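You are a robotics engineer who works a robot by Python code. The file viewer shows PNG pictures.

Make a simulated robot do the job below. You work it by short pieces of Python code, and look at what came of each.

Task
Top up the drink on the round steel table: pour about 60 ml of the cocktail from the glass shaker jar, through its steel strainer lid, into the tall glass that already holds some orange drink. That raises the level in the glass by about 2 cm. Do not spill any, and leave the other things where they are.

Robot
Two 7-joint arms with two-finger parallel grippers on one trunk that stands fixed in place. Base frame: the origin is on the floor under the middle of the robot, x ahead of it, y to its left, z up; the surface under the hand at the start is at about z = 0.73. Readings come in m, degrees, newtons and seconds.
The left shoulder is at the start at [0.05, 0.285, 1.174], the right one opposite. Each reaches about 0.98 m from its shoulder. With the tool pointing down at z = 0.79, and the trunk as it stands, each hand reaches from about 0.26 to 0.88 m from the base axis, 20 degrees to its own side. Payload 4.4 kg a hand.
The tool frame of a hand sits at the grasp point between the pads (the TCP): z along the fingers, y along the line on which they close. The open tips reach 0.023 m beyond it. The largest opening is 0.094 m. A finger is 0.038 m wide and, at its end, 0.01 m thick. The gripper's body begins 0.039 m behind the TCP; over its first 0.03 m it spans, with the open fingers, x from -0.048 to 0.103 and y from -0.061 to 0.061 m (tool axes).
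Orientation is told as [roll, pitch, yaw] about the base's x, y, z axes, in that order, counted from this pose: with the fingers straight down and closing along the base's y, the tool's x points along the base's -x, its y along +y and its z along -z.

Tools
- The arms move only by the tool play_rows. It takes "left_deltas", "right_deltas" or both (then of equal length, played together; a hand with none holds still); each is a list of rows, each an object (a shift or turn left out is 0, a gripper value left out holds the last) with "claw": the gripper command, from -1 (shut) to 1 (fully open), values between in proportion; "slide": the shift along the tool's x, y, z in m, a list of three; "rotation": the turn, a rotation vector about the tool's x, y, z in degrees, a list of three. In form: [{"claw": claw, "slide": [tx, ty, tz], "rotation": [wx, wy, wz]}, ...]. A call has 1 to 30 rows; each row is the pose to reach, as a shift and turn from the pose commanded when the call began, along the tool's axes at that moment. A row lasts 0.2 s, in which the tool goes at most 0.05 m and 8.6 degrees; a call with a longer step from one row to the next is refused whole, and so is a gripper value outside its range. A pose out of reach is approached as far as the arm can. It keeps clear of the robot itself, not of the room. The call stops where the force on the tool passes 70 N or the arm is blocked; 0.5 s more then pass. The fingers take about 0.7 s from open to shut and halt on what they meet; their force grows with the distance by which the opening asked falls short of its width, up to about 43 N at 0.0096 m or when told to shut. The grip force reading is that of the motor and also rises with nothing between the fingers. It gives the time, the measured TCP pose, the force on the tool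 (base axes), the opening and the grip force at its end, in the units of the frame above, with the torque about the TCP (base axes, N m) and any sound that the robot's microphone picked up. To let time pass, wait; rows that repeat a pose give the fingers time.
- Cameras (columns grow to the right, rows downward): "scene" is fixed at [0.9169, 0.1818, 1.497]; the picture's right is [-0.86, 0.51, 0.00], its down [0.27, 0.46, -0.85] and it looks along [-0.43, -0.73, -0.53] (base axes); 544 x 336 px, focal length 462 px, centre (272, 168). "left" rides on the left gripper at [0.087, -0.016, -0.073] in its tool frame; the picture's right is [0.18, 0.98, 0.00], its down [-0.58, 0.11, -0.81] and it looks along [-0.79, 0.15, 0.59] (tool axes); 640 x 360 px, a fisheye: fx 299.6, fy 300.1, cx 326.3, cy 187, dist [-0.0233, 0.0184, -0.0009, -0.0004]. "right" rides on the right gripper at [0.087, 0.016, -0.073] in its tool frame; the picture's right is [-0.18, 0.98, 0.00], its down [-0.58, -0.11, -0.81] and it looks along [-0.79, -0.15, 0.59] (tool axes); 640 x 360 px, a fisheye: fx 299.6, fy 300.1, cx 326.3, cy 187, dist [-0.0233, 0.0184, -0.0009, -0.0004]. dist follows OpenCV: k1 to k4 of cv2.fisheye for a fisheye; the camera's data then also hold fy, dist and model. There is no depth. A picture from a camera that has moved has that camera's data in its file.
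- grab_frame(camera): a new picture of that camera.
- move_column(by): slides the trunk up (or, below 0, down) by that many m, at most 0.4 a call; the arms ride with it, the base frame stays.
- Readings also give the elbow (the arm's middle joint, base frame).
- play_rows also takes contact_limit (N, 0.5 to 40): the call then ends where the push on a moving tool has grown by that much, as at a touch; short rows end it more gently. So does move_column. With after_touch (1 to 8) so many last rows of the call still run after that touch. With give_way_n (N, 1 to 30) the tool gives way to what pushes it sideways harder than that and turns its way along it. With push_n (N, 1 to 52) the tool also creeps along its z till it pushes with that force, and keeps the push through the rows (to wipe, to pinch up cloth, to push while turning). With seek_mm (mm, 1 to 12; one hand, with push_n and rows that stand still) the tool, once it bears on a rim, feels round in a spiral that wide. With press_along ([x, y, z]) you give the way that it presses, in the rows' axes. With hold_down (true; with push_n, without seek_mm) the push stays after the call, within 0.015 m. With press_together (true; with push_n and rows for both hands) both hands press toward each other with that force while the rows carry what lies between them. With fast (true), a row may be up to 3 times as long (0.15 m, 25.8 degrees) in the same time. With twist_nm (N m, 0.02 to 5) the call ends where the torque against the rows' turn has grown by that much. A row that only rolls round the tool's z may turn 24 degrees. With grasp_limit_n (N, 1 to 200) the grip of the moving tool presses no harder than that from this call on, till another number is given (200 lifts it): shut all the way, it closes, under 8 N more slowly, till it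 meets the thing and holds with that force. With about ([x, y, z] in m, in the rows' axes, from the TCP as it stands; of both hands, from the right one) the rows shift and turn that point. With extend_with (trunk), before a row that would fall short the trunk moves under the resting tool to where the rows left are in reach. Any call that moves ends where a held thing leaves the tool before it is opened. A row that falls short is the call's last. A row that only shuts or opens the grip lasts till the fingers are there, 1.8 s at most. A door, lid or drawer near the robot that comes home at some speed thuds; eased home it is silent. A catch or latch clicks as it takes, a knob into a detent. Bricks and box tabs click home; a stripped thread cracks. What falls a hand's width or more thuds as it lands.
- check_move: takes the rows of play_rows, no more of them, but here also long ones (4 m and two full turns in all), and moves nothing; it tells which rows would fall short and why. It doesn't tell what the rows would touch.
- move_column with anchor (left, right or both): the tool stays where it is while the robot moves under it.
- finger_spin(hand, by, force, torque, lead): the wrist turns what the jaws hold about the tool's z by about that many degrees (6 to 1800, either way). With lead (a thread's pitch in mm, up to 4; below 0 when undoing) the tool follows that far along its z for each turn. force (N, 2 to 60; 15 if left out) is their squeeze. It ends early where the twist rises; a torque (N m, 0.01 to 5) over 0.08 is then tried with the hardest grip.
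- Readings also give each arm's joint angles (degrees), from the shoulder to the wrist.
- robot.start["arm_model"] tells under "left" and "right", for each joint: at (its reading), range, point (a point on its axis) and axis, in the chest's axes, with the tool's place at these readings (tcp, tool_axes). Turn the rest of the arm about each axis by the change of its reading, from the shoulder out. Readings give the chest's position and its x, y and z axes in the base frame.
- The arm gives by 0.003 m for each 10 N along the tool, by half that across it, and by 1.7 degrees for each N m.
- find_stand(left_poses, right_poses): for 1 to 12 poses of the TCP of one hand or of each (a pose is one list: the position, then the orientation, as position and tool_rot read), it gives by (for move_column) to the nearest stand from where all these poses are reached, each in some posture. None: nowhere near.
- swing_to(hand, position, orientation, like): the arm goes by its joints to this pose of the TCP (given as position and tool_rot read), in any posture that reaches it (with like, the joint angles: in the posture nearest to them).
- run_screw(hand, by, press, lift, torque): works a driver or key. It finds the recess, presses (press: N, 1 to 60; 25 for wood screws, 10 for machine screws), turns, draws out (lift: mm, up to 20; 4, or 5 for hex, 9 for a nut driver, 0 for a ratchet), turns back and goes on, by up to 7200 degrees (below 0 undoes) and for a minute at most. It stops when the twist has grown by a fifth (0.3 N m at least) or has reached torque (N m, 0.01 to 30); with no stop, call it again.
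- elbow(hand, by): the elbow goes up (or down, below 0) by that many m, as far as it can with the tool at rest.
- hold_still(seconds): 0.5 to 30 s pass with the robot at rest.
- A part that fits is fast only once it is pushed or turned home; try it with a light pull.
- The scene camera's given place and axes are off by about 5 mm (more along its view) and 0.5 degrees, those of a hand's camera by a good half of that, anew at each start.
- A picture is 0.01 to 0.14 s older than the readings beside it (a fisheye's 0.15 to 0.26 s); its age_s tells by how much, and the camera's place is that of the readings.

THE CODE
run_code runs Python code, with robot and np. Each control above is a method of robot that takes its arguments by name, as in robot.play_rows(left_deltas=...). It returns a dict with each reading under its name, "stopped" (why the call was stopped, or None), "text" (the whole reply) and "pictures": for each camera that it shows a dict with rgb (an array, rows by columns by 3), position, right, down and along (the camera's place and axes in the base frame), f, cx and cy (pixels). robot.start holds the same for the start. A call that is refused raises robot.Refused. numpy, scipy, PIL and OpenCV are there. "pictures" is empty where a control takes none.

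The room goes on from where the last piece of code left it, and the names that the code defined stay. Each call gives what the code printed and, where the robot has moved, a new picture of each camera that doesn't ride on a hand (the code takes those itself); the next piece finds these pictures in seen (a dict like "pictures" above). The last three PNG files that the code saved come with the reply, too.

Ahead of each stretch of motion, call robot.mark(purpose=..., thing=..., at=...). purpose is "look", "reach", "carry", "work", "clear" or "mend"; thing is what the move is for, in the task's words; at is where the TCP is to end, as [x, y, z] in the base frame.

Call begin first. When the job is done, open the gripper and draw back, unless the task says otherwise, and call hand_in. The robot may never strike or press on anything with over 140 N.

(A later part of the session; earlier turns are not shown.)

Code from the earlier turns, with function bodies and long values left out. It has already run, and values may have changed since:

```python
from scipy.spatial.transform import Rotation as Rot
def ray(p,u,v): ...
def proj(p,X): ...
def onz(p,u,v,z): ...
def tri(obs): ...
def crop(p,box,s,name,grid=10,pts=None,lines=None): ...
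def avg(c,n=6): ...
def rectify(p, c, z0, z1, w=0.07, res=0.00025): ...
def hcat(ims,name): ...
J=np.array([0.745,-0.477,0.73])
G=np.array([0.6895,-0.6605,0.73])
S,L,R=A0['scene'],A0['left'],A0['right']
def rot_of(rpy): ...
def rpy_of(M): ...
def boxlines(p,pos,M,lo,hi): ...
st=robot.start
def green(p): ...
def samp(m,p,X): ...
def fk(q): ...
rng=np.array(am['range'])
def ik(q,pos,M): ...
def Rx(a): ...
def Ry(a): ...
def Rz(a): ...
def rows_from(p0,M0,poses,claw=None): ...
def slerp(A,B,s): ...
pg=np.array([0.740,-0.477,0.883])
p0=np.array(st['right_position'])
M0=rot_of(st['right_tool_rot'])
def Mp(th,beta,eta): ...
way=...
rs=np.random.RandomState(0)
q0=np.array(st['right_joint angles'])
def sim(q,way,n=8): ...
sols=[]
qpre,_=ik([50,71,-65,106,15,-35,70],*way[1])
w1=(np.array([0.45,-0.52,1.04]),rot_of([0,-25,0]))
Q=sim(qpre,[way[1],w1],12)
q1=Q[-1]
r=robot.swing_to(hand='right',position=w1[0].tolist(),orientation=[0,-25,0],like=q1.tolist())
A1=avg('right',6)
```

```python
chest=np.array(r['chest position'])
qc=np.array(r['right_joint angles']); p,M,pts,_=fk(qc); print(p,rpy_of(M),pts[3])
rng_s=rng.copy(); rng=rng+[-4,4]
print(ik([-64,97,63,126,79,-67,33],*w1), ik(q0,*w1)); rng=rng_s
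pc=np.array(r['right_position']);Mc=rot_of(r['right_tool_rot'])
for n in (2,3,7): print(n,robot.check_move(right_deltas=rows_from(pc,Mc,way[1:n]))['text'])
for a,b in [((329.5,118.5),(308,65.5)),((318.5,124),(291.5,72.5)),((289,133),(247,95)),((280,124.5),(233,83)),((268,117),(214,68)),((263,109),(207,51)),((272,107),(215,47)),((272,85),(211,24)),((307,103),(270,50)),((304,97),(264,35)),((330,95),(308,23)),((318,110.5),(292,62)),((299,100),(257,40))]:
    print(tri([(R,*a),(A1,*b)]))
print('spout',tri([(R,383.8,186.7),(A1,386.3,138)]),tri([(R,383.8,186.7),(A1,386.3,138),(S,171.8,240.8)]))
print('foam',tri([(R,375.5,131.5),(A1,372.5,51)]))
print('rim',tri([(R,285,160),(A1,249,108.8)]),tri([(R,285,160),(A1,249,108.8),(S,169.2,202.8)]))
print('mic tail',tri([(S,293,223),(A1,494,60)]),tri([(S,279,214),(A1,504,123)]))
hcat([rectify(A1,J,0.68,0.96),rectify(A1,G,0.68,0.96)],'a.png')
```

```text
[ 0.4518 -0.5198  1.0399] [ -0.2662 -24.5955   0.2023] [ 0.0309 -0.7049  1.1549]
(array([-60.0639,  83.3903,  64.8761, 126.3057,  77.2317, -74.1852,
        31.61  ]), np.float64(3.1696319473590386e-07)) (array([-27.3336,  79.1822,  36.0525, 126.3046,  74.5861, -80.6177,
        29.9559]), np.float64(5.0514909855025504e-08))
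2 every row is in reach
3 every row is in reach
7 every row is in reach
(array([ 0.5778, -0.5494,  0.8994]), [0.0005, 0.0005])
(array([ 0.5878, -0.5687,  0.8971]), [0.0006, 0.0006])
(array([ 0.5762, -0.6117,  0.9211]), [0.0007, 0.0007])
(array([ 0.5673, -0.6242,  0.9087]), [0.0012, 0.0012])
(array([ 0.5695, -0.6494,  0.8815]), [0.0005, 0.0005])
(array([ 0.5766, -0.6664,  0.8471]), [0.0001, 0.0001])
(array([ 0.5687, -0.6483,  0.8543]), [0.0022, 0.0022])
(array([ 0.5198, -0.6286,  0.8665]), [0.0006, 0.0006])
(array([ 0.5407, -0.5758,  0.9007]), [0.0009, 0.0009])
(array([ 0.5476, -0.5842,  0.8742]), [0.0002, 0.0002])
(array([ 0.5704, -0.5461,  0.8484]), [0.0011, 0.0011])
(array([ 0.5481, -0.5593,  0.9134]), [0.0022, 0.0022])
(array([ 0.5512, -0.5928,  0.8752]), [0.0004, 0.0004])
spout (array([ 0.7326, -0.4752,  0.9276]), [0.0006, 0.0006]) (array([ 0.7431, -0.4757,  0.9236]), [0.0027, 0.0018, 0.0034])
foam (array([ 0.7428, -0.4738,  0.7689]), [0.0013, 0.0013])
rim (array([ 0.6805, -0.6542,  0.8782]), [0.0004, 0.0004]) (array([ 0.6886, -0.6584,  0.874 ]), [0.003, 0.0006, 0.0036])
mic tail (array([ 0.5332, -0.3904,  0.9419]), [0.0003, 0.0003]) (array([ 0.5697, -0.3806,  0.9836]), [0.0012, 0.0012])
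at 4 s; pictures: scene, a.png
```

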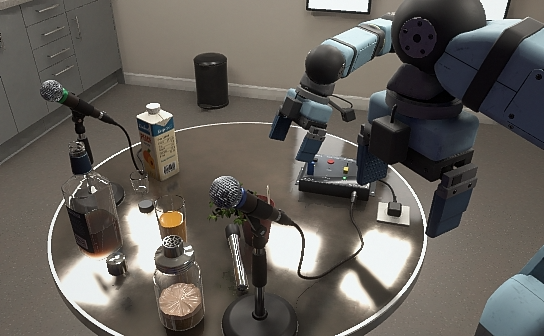

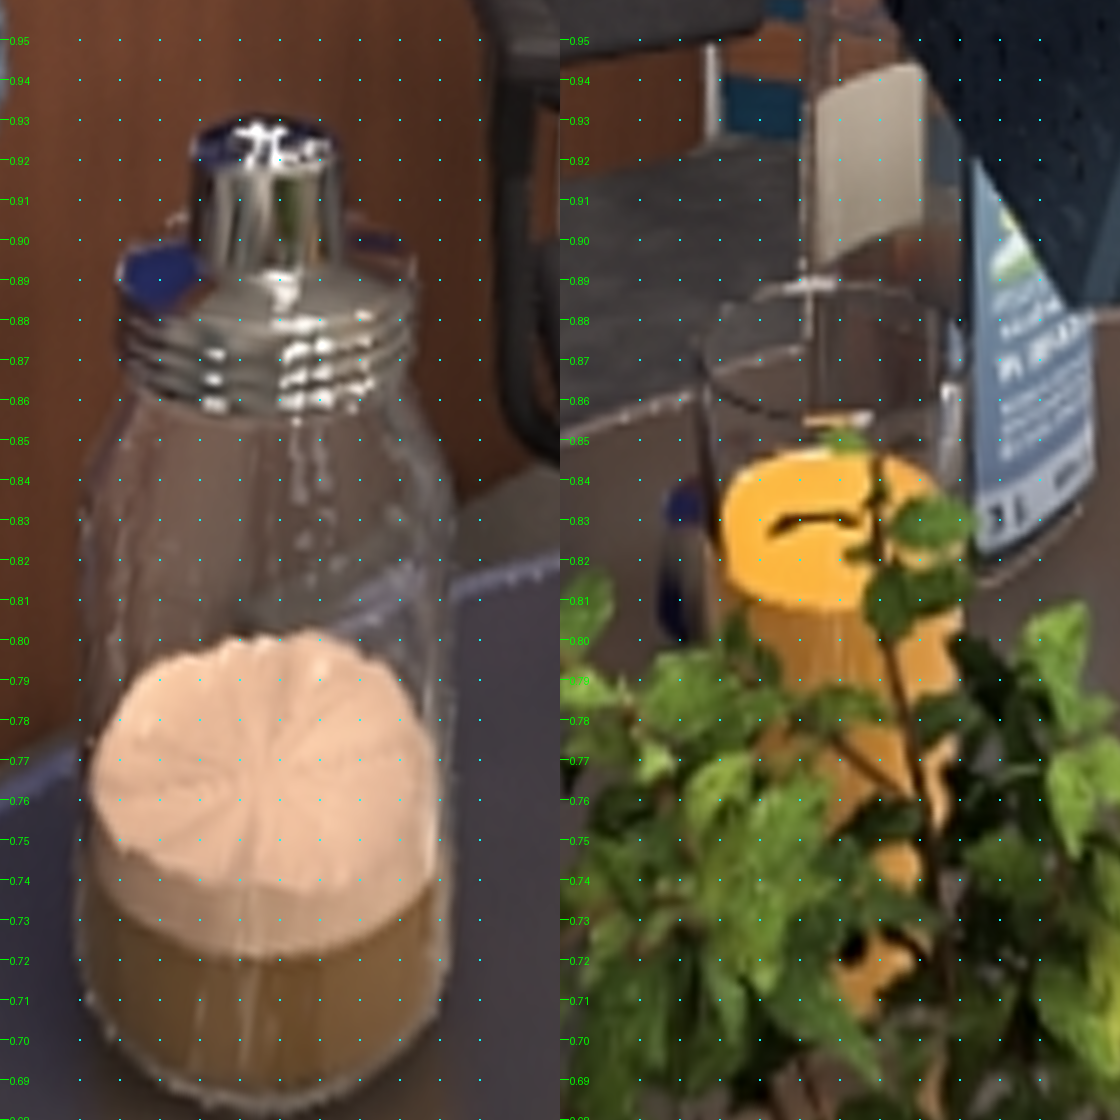

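```python
hd=3
Mg=rot_of([0,-65,hd]); Jc=np.array([0.743,-0.4755])
pg=np.array([Jc[0]-0.004,Jc[1],0.886])
def Mp(th,beta,eta): return Rz(eta)@Rx(-th)@Rz(beta-hd)@Mg
ppre=pg-0.085*Mg[:,2]+[0,0,.012]
way=[(pc,Mc),(ppre,Mg),(pg,Mg),(pg+[0,-.01,.12],Mg),(np.array([.69,-.62,1.03]),Mp(60,12,3)),(np.array([.695,-.705,.935]),Mp(88,20,7)),(np.array([.695,-.705,.94]),Mp(108,20,7))]
rng=rng_s+[-2,2]
Q=sim(qc,way,20)
for q in Q[::5]: print(q.round(0),fk(q)[2][3])
rng=rng_s
cm=robot.check_move(right_deltas=rows_from(pc,Mc,way[1:])); print(cm)
# probes for the posture that the controller takes
for dz in (-.02,-.05,-.1):
    print(dz,robot.check_move(right_deltas=rows_from(pc,Mc,way[1:3]+[(pg+[0,0,dz],Mg)]))['text'])
for a in (30,60,90,120,150):
    print(a,robot.check_move(right_deltas=rows_from(pc,Mc,way[1:3]+[(pg,Mg@Rz(a))]))['text'])
```

```text
[-68.  84.  72. 126.  78. -74.  32.] [ 0.0309 -0.7049  1.1549]
[-68.  89.  65. 123.  68. -59.  37.] [ 0.0626 -0.7054  1.1654]
[-68.  95.  57. 119.  54. -44.  49.] [ 0.1041 -0.7021  1.1795]
[-68. 103.  48. 112.  30. -32.  72.] [ 0.159  -0.6903  1.199 ]
[-68. 115.  37. 104.  -8. -29. 116.] [ 0.2317 -0.6603  1.2257]
[-68. 120.  33. 101. -13. -29. 125.] [ 0.2606 -0.6431  1.2366]
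[-68. 126.  29.  97. -18. -29. 135.] [ 0.2908 -0.6211  1.248 ]
[-68. 132.  24.  93. -23. -30. 147.] [ 0.323  -0.5921  1.2601]
[-68. 140.  17.  88. -28. -32. 161.] [ 0.3586 -0.5515  1.2736]
[-64. 139.  15.  90. -26. -30. 160.] [ 0.3485 -0.554   1.2946]
[-60. 139.  14.  92. -25. -28. 159.] [ 0.3374 -0.5553  1.3158]
[-55. 139.  12.  93. -24. -26. 159.] [ 0.326  -0.5553  1.3363]
[-51. 140.  11.  94. -22. -24. 158.] [ 0.3142 -0.5542  1.356 ]
[-48. 144.   2.  95. -24. -25. 151.] [ 0.3153 -0.5332  1.3819]
[-46. 148.  -6.  95. -25. -28. 144.] [ 0.3206 -0.5092  1.4009]
[-45. 149. -11.  95. -24. -31. 131.] [ 0.3185 -0.5046  1.4077]
[-45. 149. -15.  95. -24. -34. 117.] [ 0.3155 -0.5058  1.41  ]
[-49. 149. -16.  92. -25. -36. 113.] [ 0.3318 -0.5061  1.3903]
[-53. 149. -17.  89. -26. -38. 109.] [ 0.3476 -0.5064  1.3682]
[-58. 149. -18.  85. -26. -40. 105.] [ 0.3625 -0.5067  1.3435]
[-63. 149. -19.  81. -26. -42. 101.] [ 0.3761 -0.5069  1.3162]
[-63. 149. -18.  82. -22. -45.  93.] [ 0.3771 -0.5068  1.3141]
[-64. 149. -18.  82. -19. -47.  87.] [ 0.3784 -0.5066  1.3115]
[-64. 149. -17.  82. -17. -50.  81.] [ 0.3798 -0.5065  1.3082]
[-65. 149. -17.  82. -15. -52.  75.] [ 0.3814 -0.5063  1.3046]
{'stopped': None, 'text': 'every row is in reach', 'every row is in reach': '', 'pictures': {}}
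-0.02 every row is in reach
-0.05 every row is in reach
-0.1 every row is in reach
30 every row is in reach
60 every row is in reach
90 every row is in reach
120 every row is in reach
150 every row is in reach
at 4 s; pictures: scene
```

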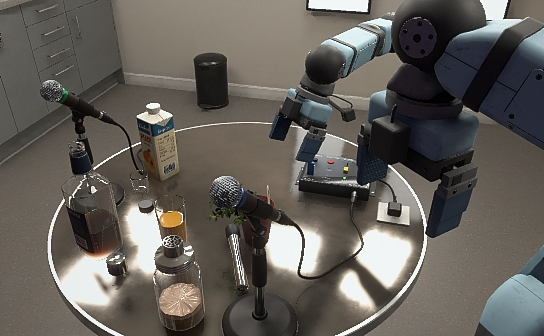

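```python
def ease(s): return 0.5-0.5*np.cos(np.pi*s)
def bez(pts,s):
    pts=[np.array(p,float) for p in pts]
    while len(pts)>1: pts=[a+(b-a)*s for a,b in zip(pts[:-1],pts[1:])]
    return pts[0]
def cur(r): return np.array(r['right_position']),rot_of(r['right_tool_rot'])
def show(r): print({k:r[k] for k in r if k in('stopped','time_s') or k.startswith('right') or k=='chest position' or 'sound' in k})
n=14
seg=[(bez([pc,[0.56,-0.495,1.0],ppre],ease(s)),slerp(Mc,Mg,ease(s))) for s in np.linspace(0,1,n+1)[1:]]
for p,M in seg: print(p,rpy_of(M).round(0),p+M@[.095,.016,-.078])
print(robot.check_move(right_deltas=rows_from(pc,Mc,seg+way[2:]))['text'])
print(robot.check_move(right_deltas=rows_from(pc,Mc,seg+[way[2],(pg+[0,0,-.1],Mg)]))['text'])
for a in (-60,-120,-170):
    print(a,robot.check_move(right_deltas=rows_from(pc,Mc,seg+[way[2],(pg,Mg@Rz(a))]))['text'])
```

```text
[ 0.454  -0.5185  1.0399] [ -0. -25.   0.] [ 0.3349 -0.5026  1.0703]
[ 0.462  -0.5167  1.0368] [ -0. -27.   0.] [ 0.3422 -0.5011  1.0641]
[ 0.4749 -0.5139  1.0317] [ -0. -29.   0.] [ 0.354  -0.4987  1.054 ]
[ 0.492  -0.5103  1.0246] [ -0. -32.   1.] [ 0.3699 -0.4956  1.0401]
[ 0.5123 -0.5061  1.0157] [  0. -36.   1.] [ 0.3894 -0.492   1.0231]
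[ 0.5348 -0.5017  1.0053] [  0. -40.   1.] [ 0.4116 -0.4882  1.0035]
[ 0.5583 -0.4972  0.9937] [  0. -45.   1.] [ 0.4356 -0.4844  0.9823]
[ 0.5817 -0.4929  0.9815] [  0. -49.   2.] [ 0.4602 -0.4807  0.9605]
[ 0.6038 -0.489   0.9693] [  0. -54.   2.] [ 0.484  -0.4774  0.9393]
[ 0.6234 -0.4857  0.9579] [  0. -57.   2.] [ 0.5059 -0.4746  0.92  ]
[ 0.6397 -0.483   0.948 ] [  0. -61.   3.] [ 0.5245 -0.4723  0.9036]
[ 0.6519 -0.4811  0.9404] [  0. -63.   3.] [ 0.5387 -0.4707  0.8912]
[ 0.6595 -0.4799  0.9356] [  0. -64.   3.] [ 0.5475 -0.4697  0.8834]
[ 0.6621 -0.4795  0.9339] [  0. -65.   3.] [ 0.5505 -0.4694  0.8808]
every row is in reach
every row is in reach
-60 every row is in reach
-120 every row is in reach
-170 every row is in reach
at 4 s; pictures: scene
```

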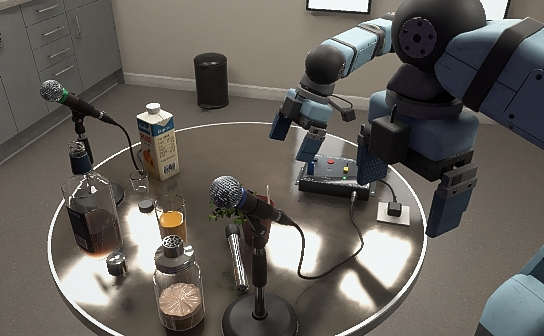

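```python
r=robot.play_rows(right_deltas=rows_from(pc,Mc,seg,claw=1)); show(r); r2=r
cmd=seg[-1]
A2=avg('right',6)
crop(A2,(0,0,640,360),2,'a.png',grid=50)
hcat([rectify(A2,np.r_[Jc,0],0.82,0.96,res=.00015)],'b.png')
S2=avg('scene',3); crop(S2,(100,0,420,336),3,'c.png',grid=50)
```

```text
{'stopped': None, 'time_s': 7.5, 'right_position': [0.6618, -0.4799, 0.936], 'right_tool_rot': [0.9, -65.5, 2.1], 'right_force': [0.0, -0.6, 0.4], 'right_wrist_torque': [-0.02, 0.01, 0.0], 'right_gripper_width': 0.0941, 'right_grip_force': 0.0, 'right_joint angles': [-66.0, 116.2, 33.9, 104.4, -10.8, -29.3, 119.9], 'right_elbow': [0.2346, -0.654, 1.2372], "right joints allow a turn about the tool's z of": [50.0, -340.0], 'chest position': [-0.0009, -0.0001, 1.1688]}
at 7 s; pictures: scene, a.png, b.png, c.png
```

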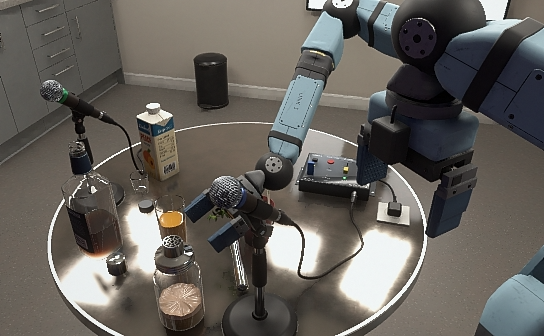

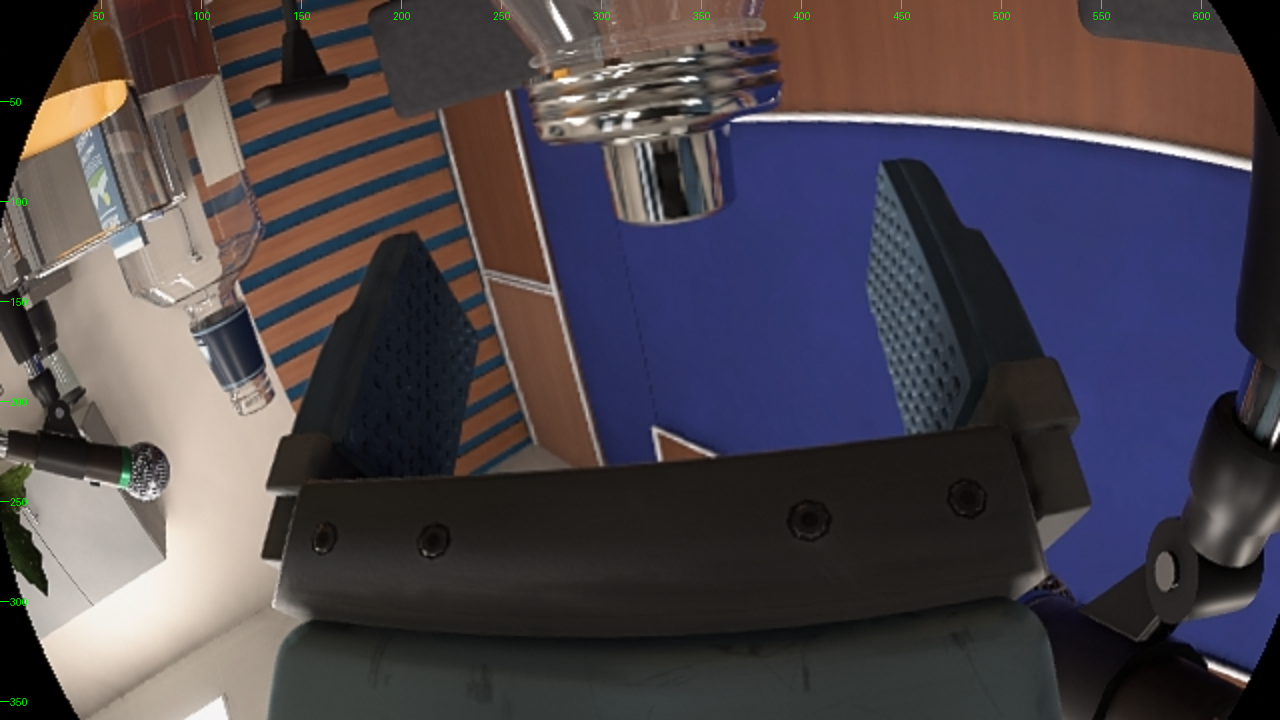

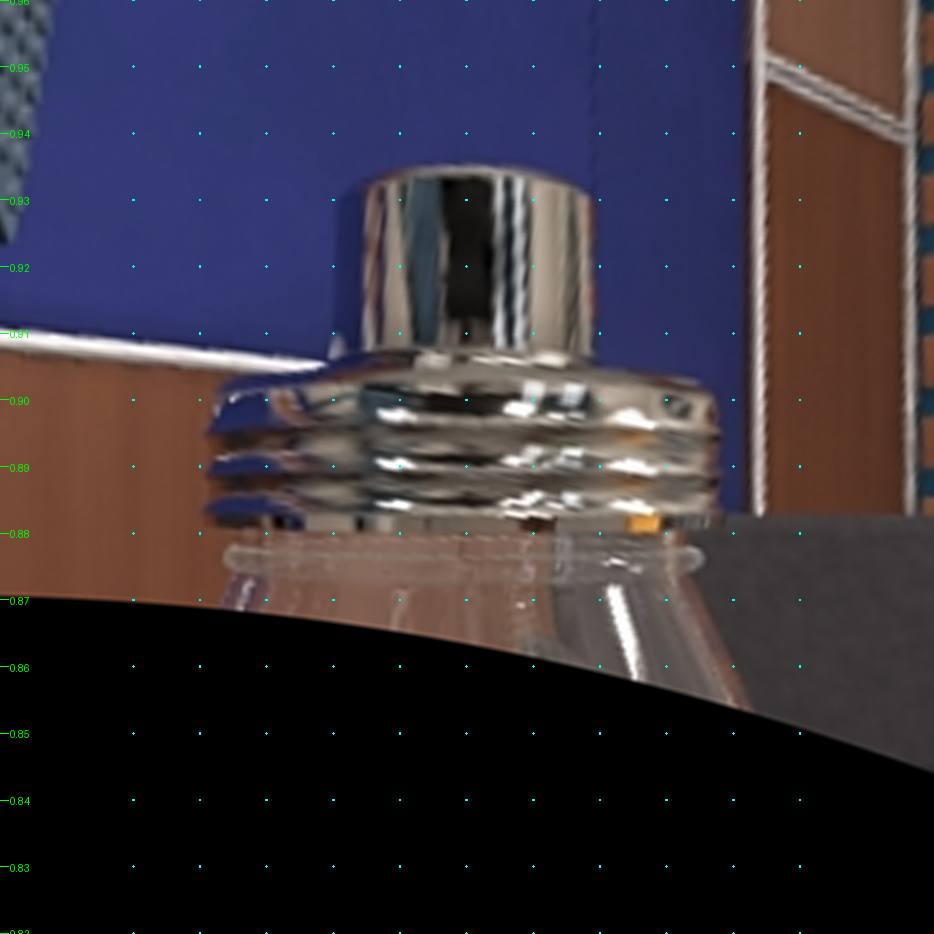

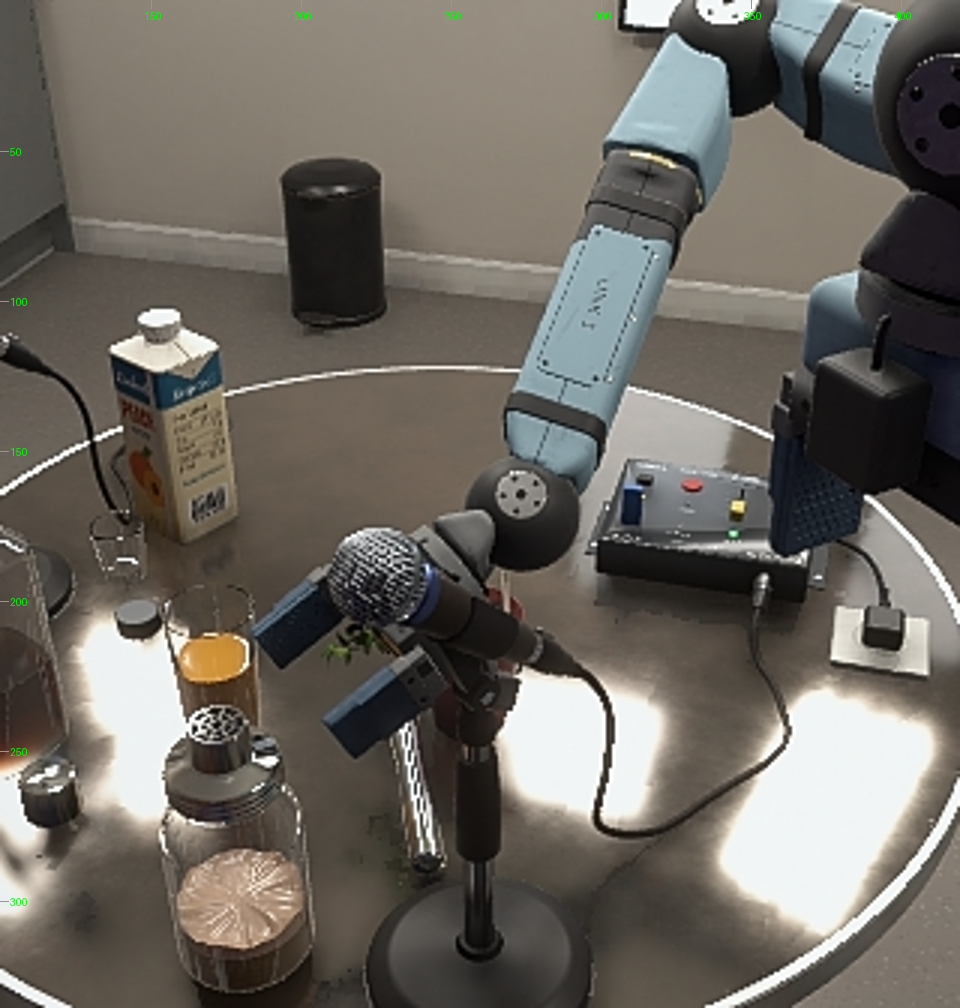

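```python
pc,Mc=cur(r); qc=np.array(r['right_joint angles'])
print(robot.check_move(right_deltas=rows_from(pc,Mc,way[2:]))['text'])
ch=np.array(r['chest position'])
for dz in (0,-.05,-.1,-.15):
    q=qc.copy()
    for s in np.linspace(0,1,11):
        chest=ch+[0,0,dz*s]; q,_=ik(q,pc,Mc)
    Q=sim(q,[(pc,Mc)]+way[2:],10); print(dz)
    for q in Q[::10]: print('  ',q.round(0),fk(q)[2][3])
chest=ch
crop(A2,(0,0,280,270),5,'a.png')
crop(A2,(250,0,550,230),5,'b.png')
crop(S2,(170,140,310,265),9,'c.png')
```

```text
every row is in reach
0
   [-66. 116.  34. 104. -11. -29. 120.] [ 0.2346 -0.6567  1.2343]
   [-66. 144.  11.  88. -29. -34. 168.] [ 0.3705 -0.5272  1.2905]
   [-51. 144.   6.  94. -27. -25. 167.] [ 0.3238 -0.5327  1.3688]
   [-44. 147. -13.  95. -23. -33. 114.] [ 0.3068 -0.5175  1.4062]
   [-62. 147. -16.  81. -26. -41.  98.] [ 0.3663 -0.5185  1.316 ]
   [-64. 147. -14.  82. -16. -52.  72.] [ 0.3719 -0.5179  1.3042]
-0.05
   [-55. 116.  28. 107.  -2. -28. 114.] [ 0.2202 -0.6568  1.2156]
   [-66. 130.  28.  91. -15. -25. 137.] [ 0.312  -0.5983  1.2166]
   [-47. 134.  17.  95.  -4. -18. 133.] [ 0.2776 -0.5855  1.3041]
   [-37. 145. -12.  96. -20. -27. 108.] [ 0.2731 -0.5269  1.3798]
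   [-55. 147. -18.  84. -27. -38.  96.] [ 0.3441 -0.521   1.3035]
   [-57. 147. -16.  85. -17. -49.  71.] [ 0.3522 -0.5185  1.2933]
-0.1
   [-45. 118.  22. 108.   6. -26. 110.] [ 0.2072 -0.6517  1.2006]
   [-63. 126.  34.  94.   1. -23. 117.] [ 0.2833 -0.6194  1.1695]
   [-43. 132.  19.  95.  16. -15. 113.] [ 0.2552 -0.5943  1.2654]
   [-30. 140.  -7.  96.  -6. -20.  86.] [ 0.2266 -0.5595  1.3333]
   [-45. 136.  -9.  86. -23. -28.  76.] [ 0.2756 -0.5775  1.2687]
   [-49. 144. -15.  87. -17. -44.  65.] [ 0.3168 -0.5349  1.2755]
-0.15
   [-36. 121.  16. 109.  14. -23. 107.] [ 0.1949 -0.6403  1.19  ]
   [-55. 127.  29.  95.   9. -21. 113.] [ 0.2719 -0.6144  1.1555]
   [-36. 136.  14.  95.  24. -12. 110.] [ 0.2438 -0.5737  1.2545]
   [-26. 142.  -9.  95.  -1. -16.  84.] [ 0.21   -0.5446  1.3078]
   [-38. 137. -10.  87. -21. -24.  72.] [ 0.2523 -0.5766  1.2436]
   [-43. 144. -16.  88. -17. -39.  63.] [ 0.292  -0.5342  1.2549]
at 7 s; pictures: scene, a.png, b.png, c.png
```

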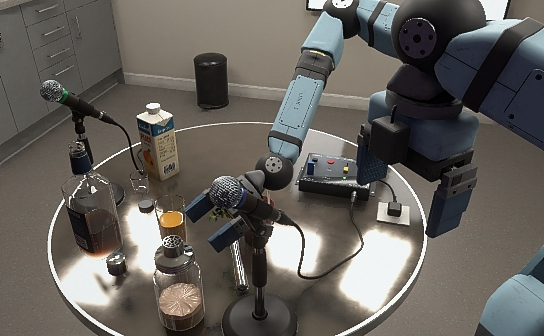

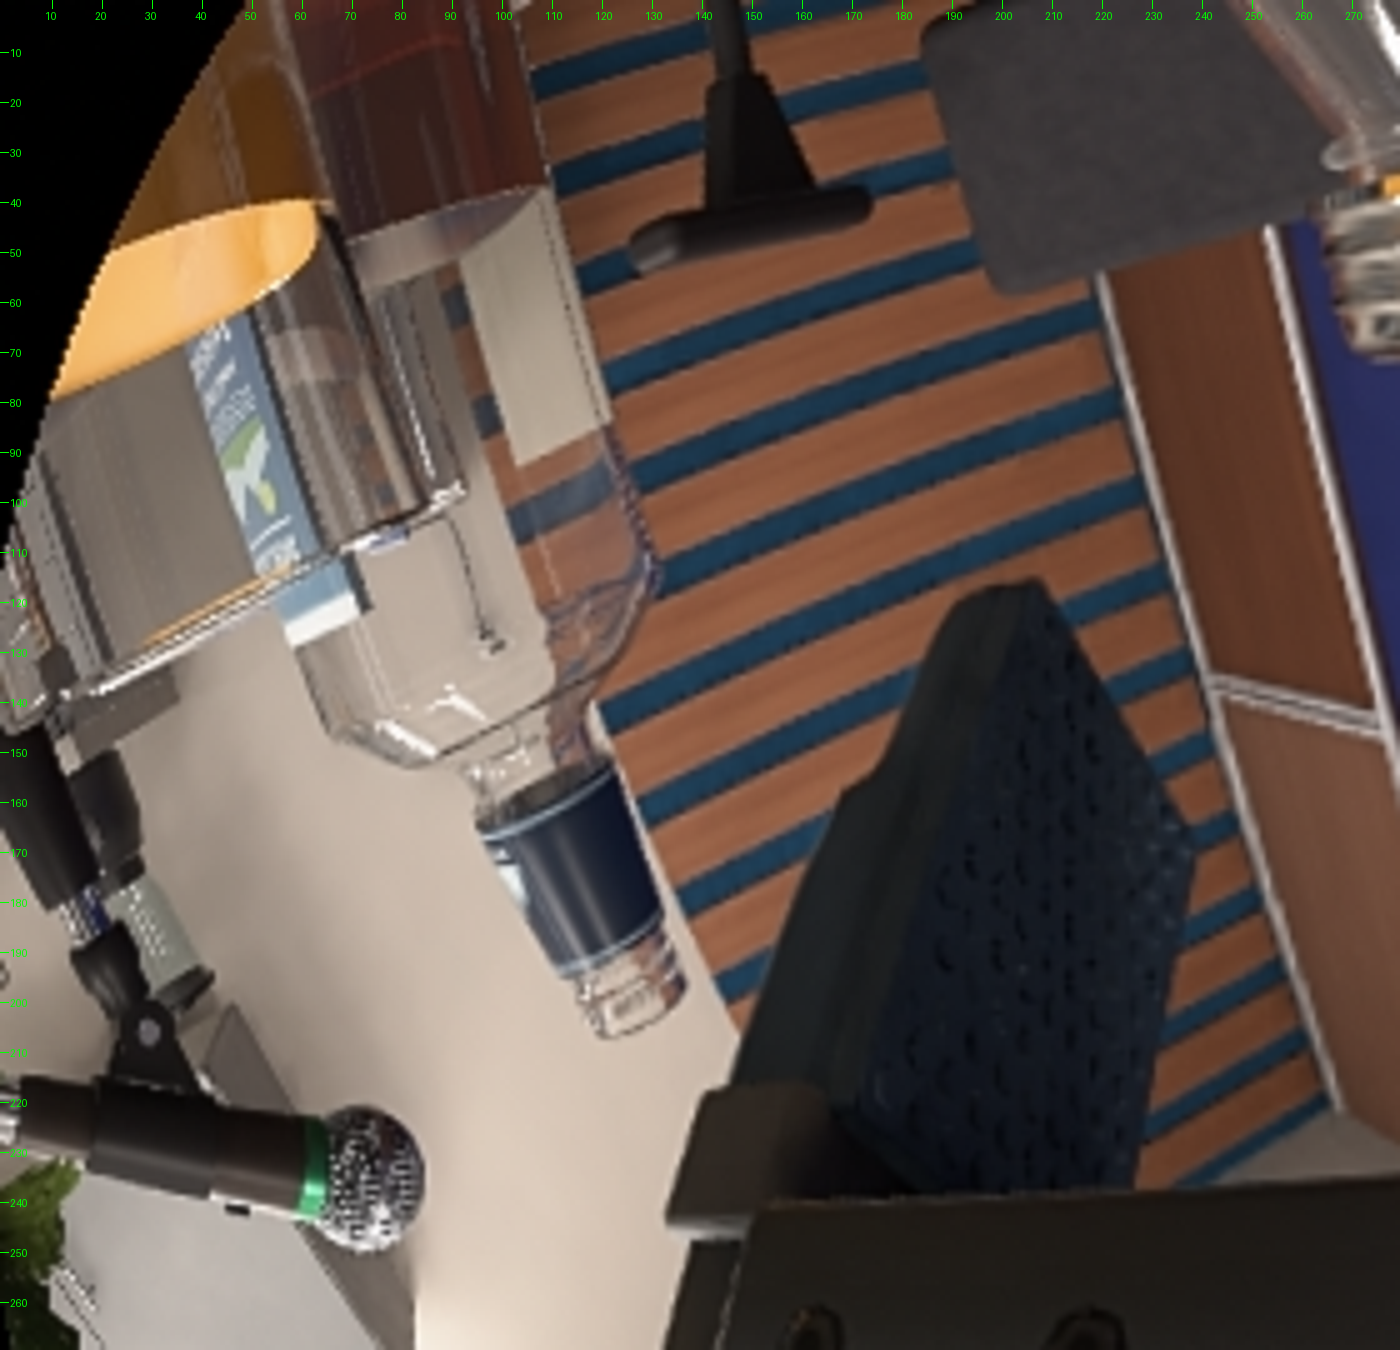

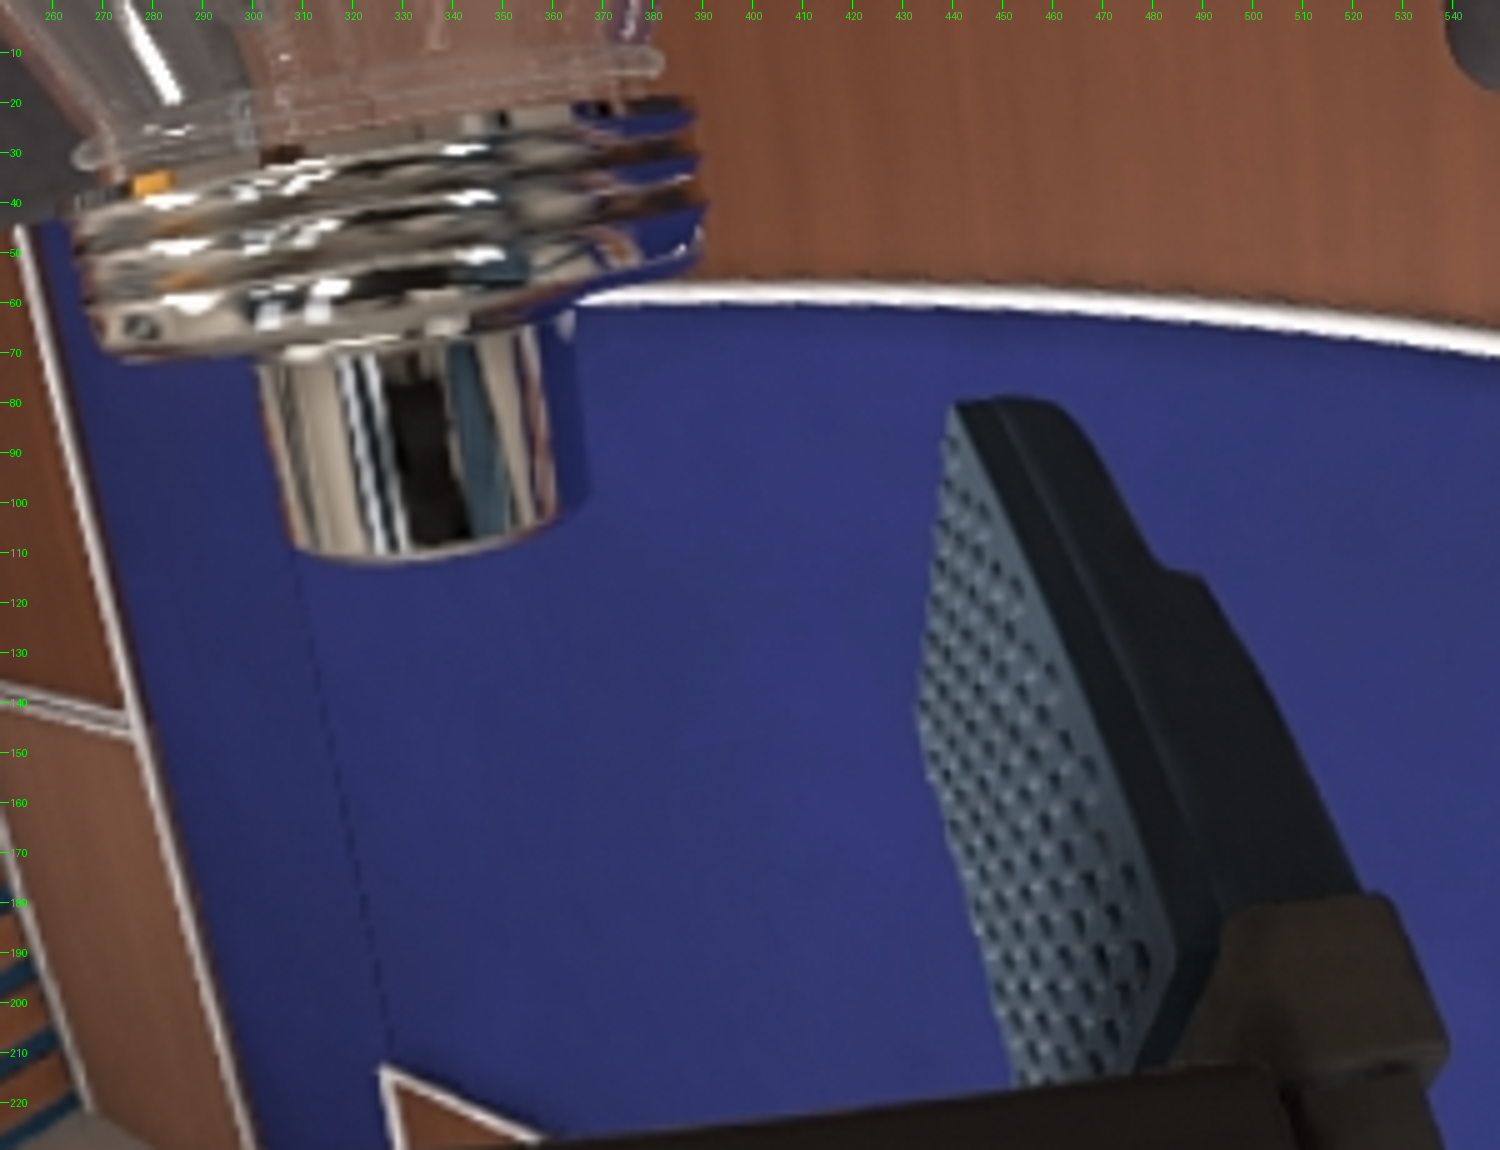

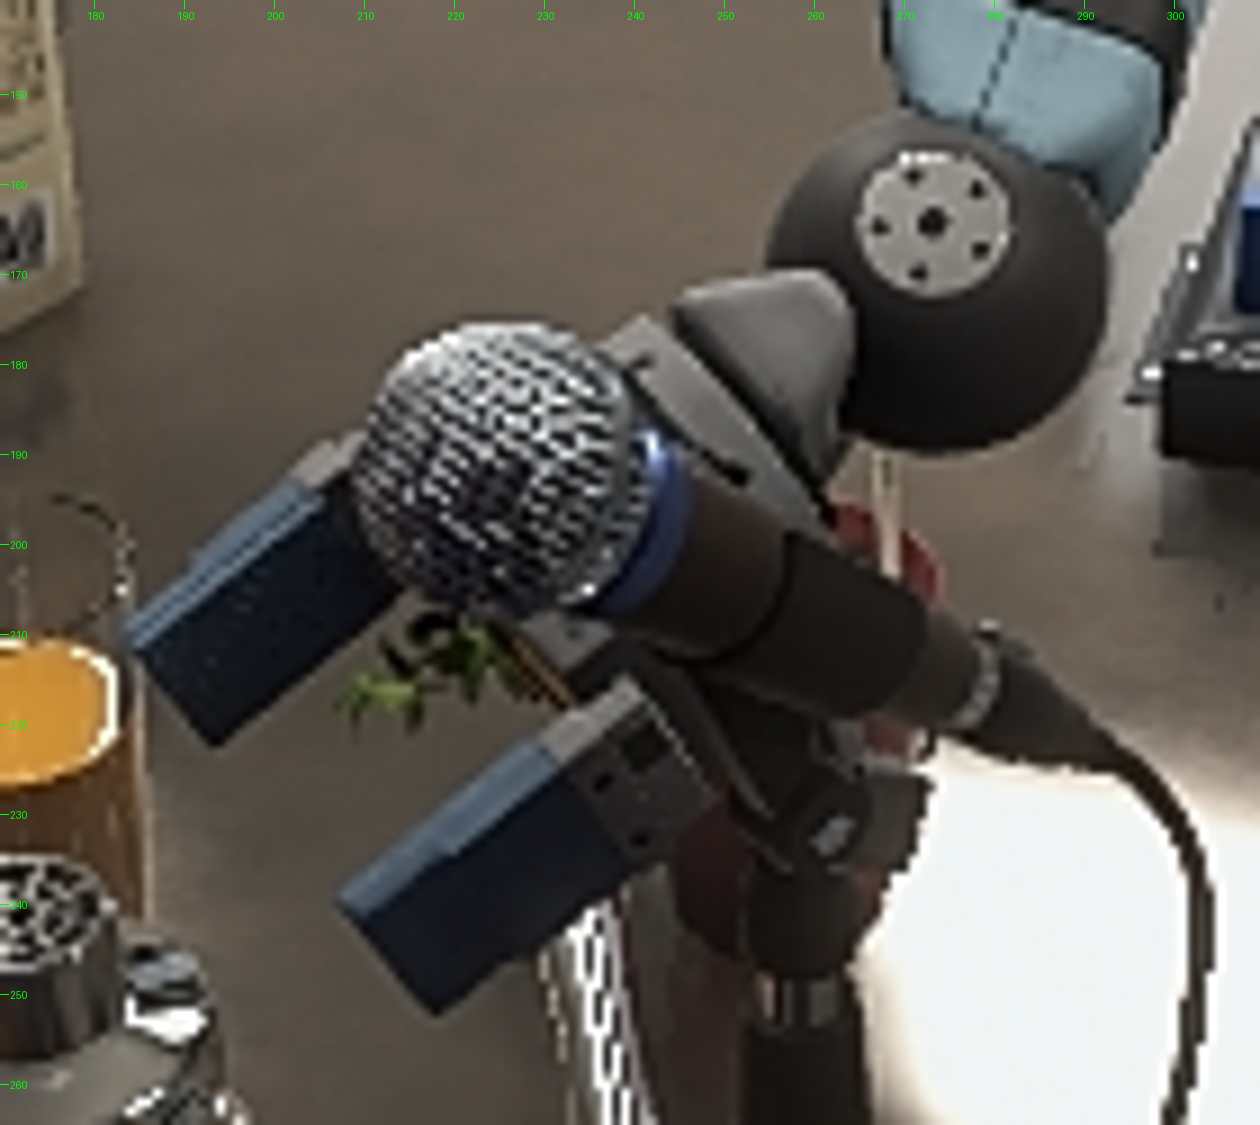

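```python
from scipy.optimize import least_squares
def corr(p,e):
    C=np.stack([p['right'],p['down'],p['along']],1); C2=C@Rot.from_rotvec(e[3:]).as_matrix()
    q=dict(p); q['position']=np.array(p['position'])+C@e[:3]; q['right'],q['down'],q['along']=C2.T; return q
views={'S':(S,0),'L':(L,1),'R':(R,2),'A1':(A1,2),'A2':(A2,2)}
obs={'spout':{'S':(171.8,240.8),'R':(383.8,186.7),'A1':(386.3,138),'A2':(337.8,104.3)},
'foam':{'S':(179.3,299),'R':(375.5,131.5),'L':(129,28.7),'A1':(372.5,51)},
'gl':{'S':(171,218.5),'R':(285.8,143.8),'L':(45,25.8),'A1':(249.8,82.8)},
'rim':{'S':(169.2,202.8),'R':(285,160),'A1':(249,109.3),'A2':(47.5,119.5)},
'mic1':{'S':(225.5,191.5),'L':(72,99.5)},
'mic2':{'S':(51,90.3),'A2':(71.5,235)},
'btop':{'S':(76,145),'A2':(127,201)},
'bneck':{'S':(81,169),'L':(8,116),'A2':(108.3,158.5)},
'cap':{'S':(152.5,105),'R':(108,183),'A1':(45,176)},
}
pL,ML=np.array(st['left_position']),rot_of(st['left_tool_rot'])
known=[('S',pc+Mc@[0,0,-.162],(273.6,170.8)),('S',pc+Mc@[.019,-.047,.023],(193.3,222.6)),('S',pc+Mc@[-.019,-.047,.023],(184.5,211.7)),
('S',pc+Mc@[.019,.057,.023],(218,252.5)),('S',pc+Mc@[-.019,.047,.023],(206.8,238.7)),('S',pL+ML@[0,0,-.162],(438.5,28)),
('S',p0+M0@[-.019,.057,.023],(342.3,90.7)),('S',p0+M0@[.019,-.047,.023],(324.3,70.5)),('S',pL+ML@[-.019,.057,.023],(432,237.5)),
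('A2',pc+Mc@[.019,-.047,.023],(207,115)),('A2',pc+Mc@[-.019,-.047,.023],(238.5,169)),('A2',pc+Mc@[.019,.047,.023],(439.5,79.8)),('A2',pc+Mc@[-.019,.047,.023],(432.5,142))]
names=list(obs)
X0=[tri([(views[v][0],*uv) for v,uv in obs[n].items()])[0] for n in names]
sig=np.array([[.005,.005,.01]+[np.radians(.5)]*3,[.003]*3+[np.radians(.3)]*3,[.003]*3+[np.radians(.3)]*3])
def res(x):
    E=x[:18].reshape(3,6); X=x[18:].reshape(-1,3); V={k:corr(p,E[i]) for k,(p,i) in views.items()}; o=[(E/sig).ravel()]
    for n,Xi in zip(names,X):
        for v,uv in obs[n].items(): o.append((proj(V[v],Xi)[0]-uv)/(0.6 if n in('spout','rim','foam','mic1','mic2') else 1.2))
    for v,Xk,uv in known: o.append((proj(V[v],Xk)[0]-uv)/(0.7 if v=='S' else 1.5))
    o.append((X[0,:2]-X[1,:2])/.001); o.append((X[2,:2]-X[3,:2])/.001)
    return np.concatenate(o)
sol=least_squares(res,np.r_[np.zeros(18),np.ravel(X0)],loss='soft_l1',x_scale=.003)
E=sol.x[:18].reshape(3,6); print(E[:,:3],np.degrees(E[:,3:])); print(sol.fun.round(1))
XP=dict(zip(names,sol.x[18:].reshape(-1,3))); print(XP)
Jc=XP['spout'][:2]; G=XP['rim']
hcat([rectify(corr(A2,E[2]),np.r_[Jc,0],0.82,0.96,res=.0002),rectify(corr(A2,E[2]),G,0.78,0.92,res=.0002)],'b.png')
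```

```text
[[-0.0043 -0.0001  0.0119]
 [ 0.0001  0.0008 -0.0007]
 [ 0.0013 -0.0026  0.0027]] [[ 0.0564  0.4562 -0.2291]
 [-0.0098 -0.0759 -0.1858]
 [-0.8923  0.1981  0.0296]]
[-0.9 -0.   1.2  0.1  0.9 -0.5  0.   0.3 -0.2 -0.  -0.3 -0.6  0.4 -0.9
  0.9 -3.   0.7  0.1  0.  -0.9  0.4  0.4 -0.6  1.4  0.4 -0.9  0.4 -0.5
  0.3 -2.3  0.1 -0.2 -0.9  0.7 -0.7  0.1  0.6 -0.3 -0.   0.2  0.6  0.2
 -2.3  1.1 -0.1  0.2  1.9  0.3 -2.1  0.3 -0.  -0.   0.  -0.   0.1 -0.1
  0.  -0.1  0.3 -0.9  0.1 -0.5  0.5 -0.  -0.5  0.6  0.  -0.4  0.   1.
 -0.4 -0.1  0.2  0.4  0.4 -1.   0.3  0.8  0.1  0.3  0.3  0.6 -0.2 -0.3
 -0.4 -0.1 -1.2  0.1  0.7 -0.3  0.2  0.5  0.8 -0.7  1.9 -0.3 -1.6 -0.2
 -1.1  2.6 -1.1 -0.6 -0.5 -0.4]
{'spout': array([ 0.7395, -0.4733,  0.9311]), 'foam': array([ 0.7407, -0.4727,  0.7794]), 'gl': array([ 0.6876, -0.6525,  0.8379]), 'rim': array([ 0.6881, -0.6521,  0.881 ]), 'mic1': array([ 0.6773, -0.3622,  1.0848]), 'mic2': array([ 0.8392, -0.9609,  1.0682]), 'btop': array([ 0.8315, -0.7631,  1.0178]), 'bneck': array([ 0.8335, -0.7639,  0.9561]), 'cap': array([ 0.5929, -1.0142,  0.9511])}
at 7 s; pictures: b.png
```

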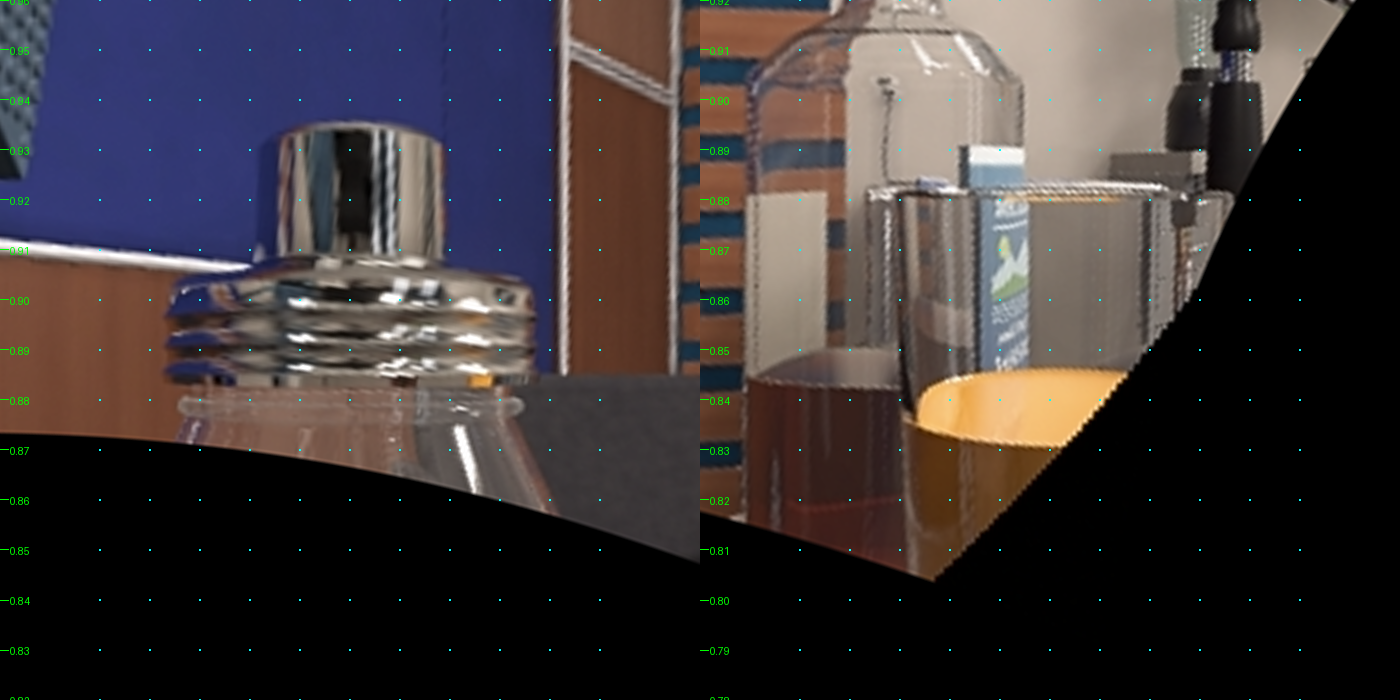

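```python
a2=corr(A2,E[2]); d=G[:2]-a2['position'][:2]; d/=np.linalg.norm(d)
obs['rim']['A2']=tuple(proj(a2,G+np.array([d[1],-d[0],0])*-0.0037+[0,0,.0008])[0])
sol=least_squares(res,sol.x,loss='soft_l1',x_scale=.003)
E=sol.x[:18].reshape(3,6); print(E[:,:3],np.degrees(E[:,3:]),sol.cost)
XP=dict(zip(names,sol.x[18:].reshape(-1,3))); print(XP)
Jc=XP['spout'][:2]; G=XP['rim']
pg=np.array([Jc[0]-0.004,Jc[1]-0.0002,0.894]); pa=pg+[0,0,.044]
robot.mark(purpose='reach',thing='glass shaker jar',at=pg.tolist())
seg=[(cmd[0]+(pa-cmd[0])*ease(s),Mg) for s in np.linspace(0,1,8)[1:]]
r=robot.play_rows(right_deltas=rows_from(*cmd,seg,claw=1)); show(r); cmd=seg[-1]; print(cmd[0]); r3=r
A3=avg('right',4)
crop(A3,(0,0,640,360),2,'a.png',grid=50)
hcat([rectify(corr(A3,E[2]),np.r_[Jc,0],0.85,0.96,res=.00015)],'b.png')
S3=avg('scene',3); crop(S3,(130,160,280,336),6,'c.png')
```

```text
[[-0.0043 -0.0001  0.0119]
 [ 0.0001  0.0008 -0.0006]
 [ 0.0013 -0.0025  0.0025]] [[ 0.0508  0.4561 -0.2228]
 [-0.014  -0.0682 -0.1906]
 [-0.8968  0.2035  0.0304]] 30.37131629683371
{'spout': array([ 0.7396, -0.4733,  0.9311]), 'foam': array([ 0.7407, -0.4726,  0.7794]), 'gl': array([ 0.6883, -0.6528,  0.8376]), 'rim': array([ 0.6889, -0.6523,  0.8805]), 'mic1': array([ 0.6774, -0.3621,  1.0849]), 'mic2': array([ 0.8391, -0.9611,  1.0682]), 'btop': array([ 0.8315, -0.7632,  1.0178]), 'bneck': array([ 0.8335, -0.764 ,  0.9561]), 'cap': array([ 0.5929, -1.0143,  0.9512])}
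{'stopped': None, 'time_s': 9.4, 'right_position': [0.7354, -0.475, 0.9382], 'right_tool_rot': [1.0, -65.5, 2.1], 'right_force': [0.6, -0.5, 0.4], 'right_wrist_torque': [-0.03, 0.06, 0.01], 'right_gripper_width': 0.0941, 'right_grip_force': 0.1, 'right_joint angles': [-66.6, 128.8, 30.0, 92.5, -14.1, -25.8, 134.7], 'right_elbow': [0.3067, -0.6052, 1.2652], "right joints allow a turn about the tool's z of": [30.0, -340.0], 'chest position': [-0.0001, -0.0019, 1.1711]}
[ 0.7356 -0.4735  0.938 ]
at 9 s; pictures: scene, a.png, b.png, c.png
```

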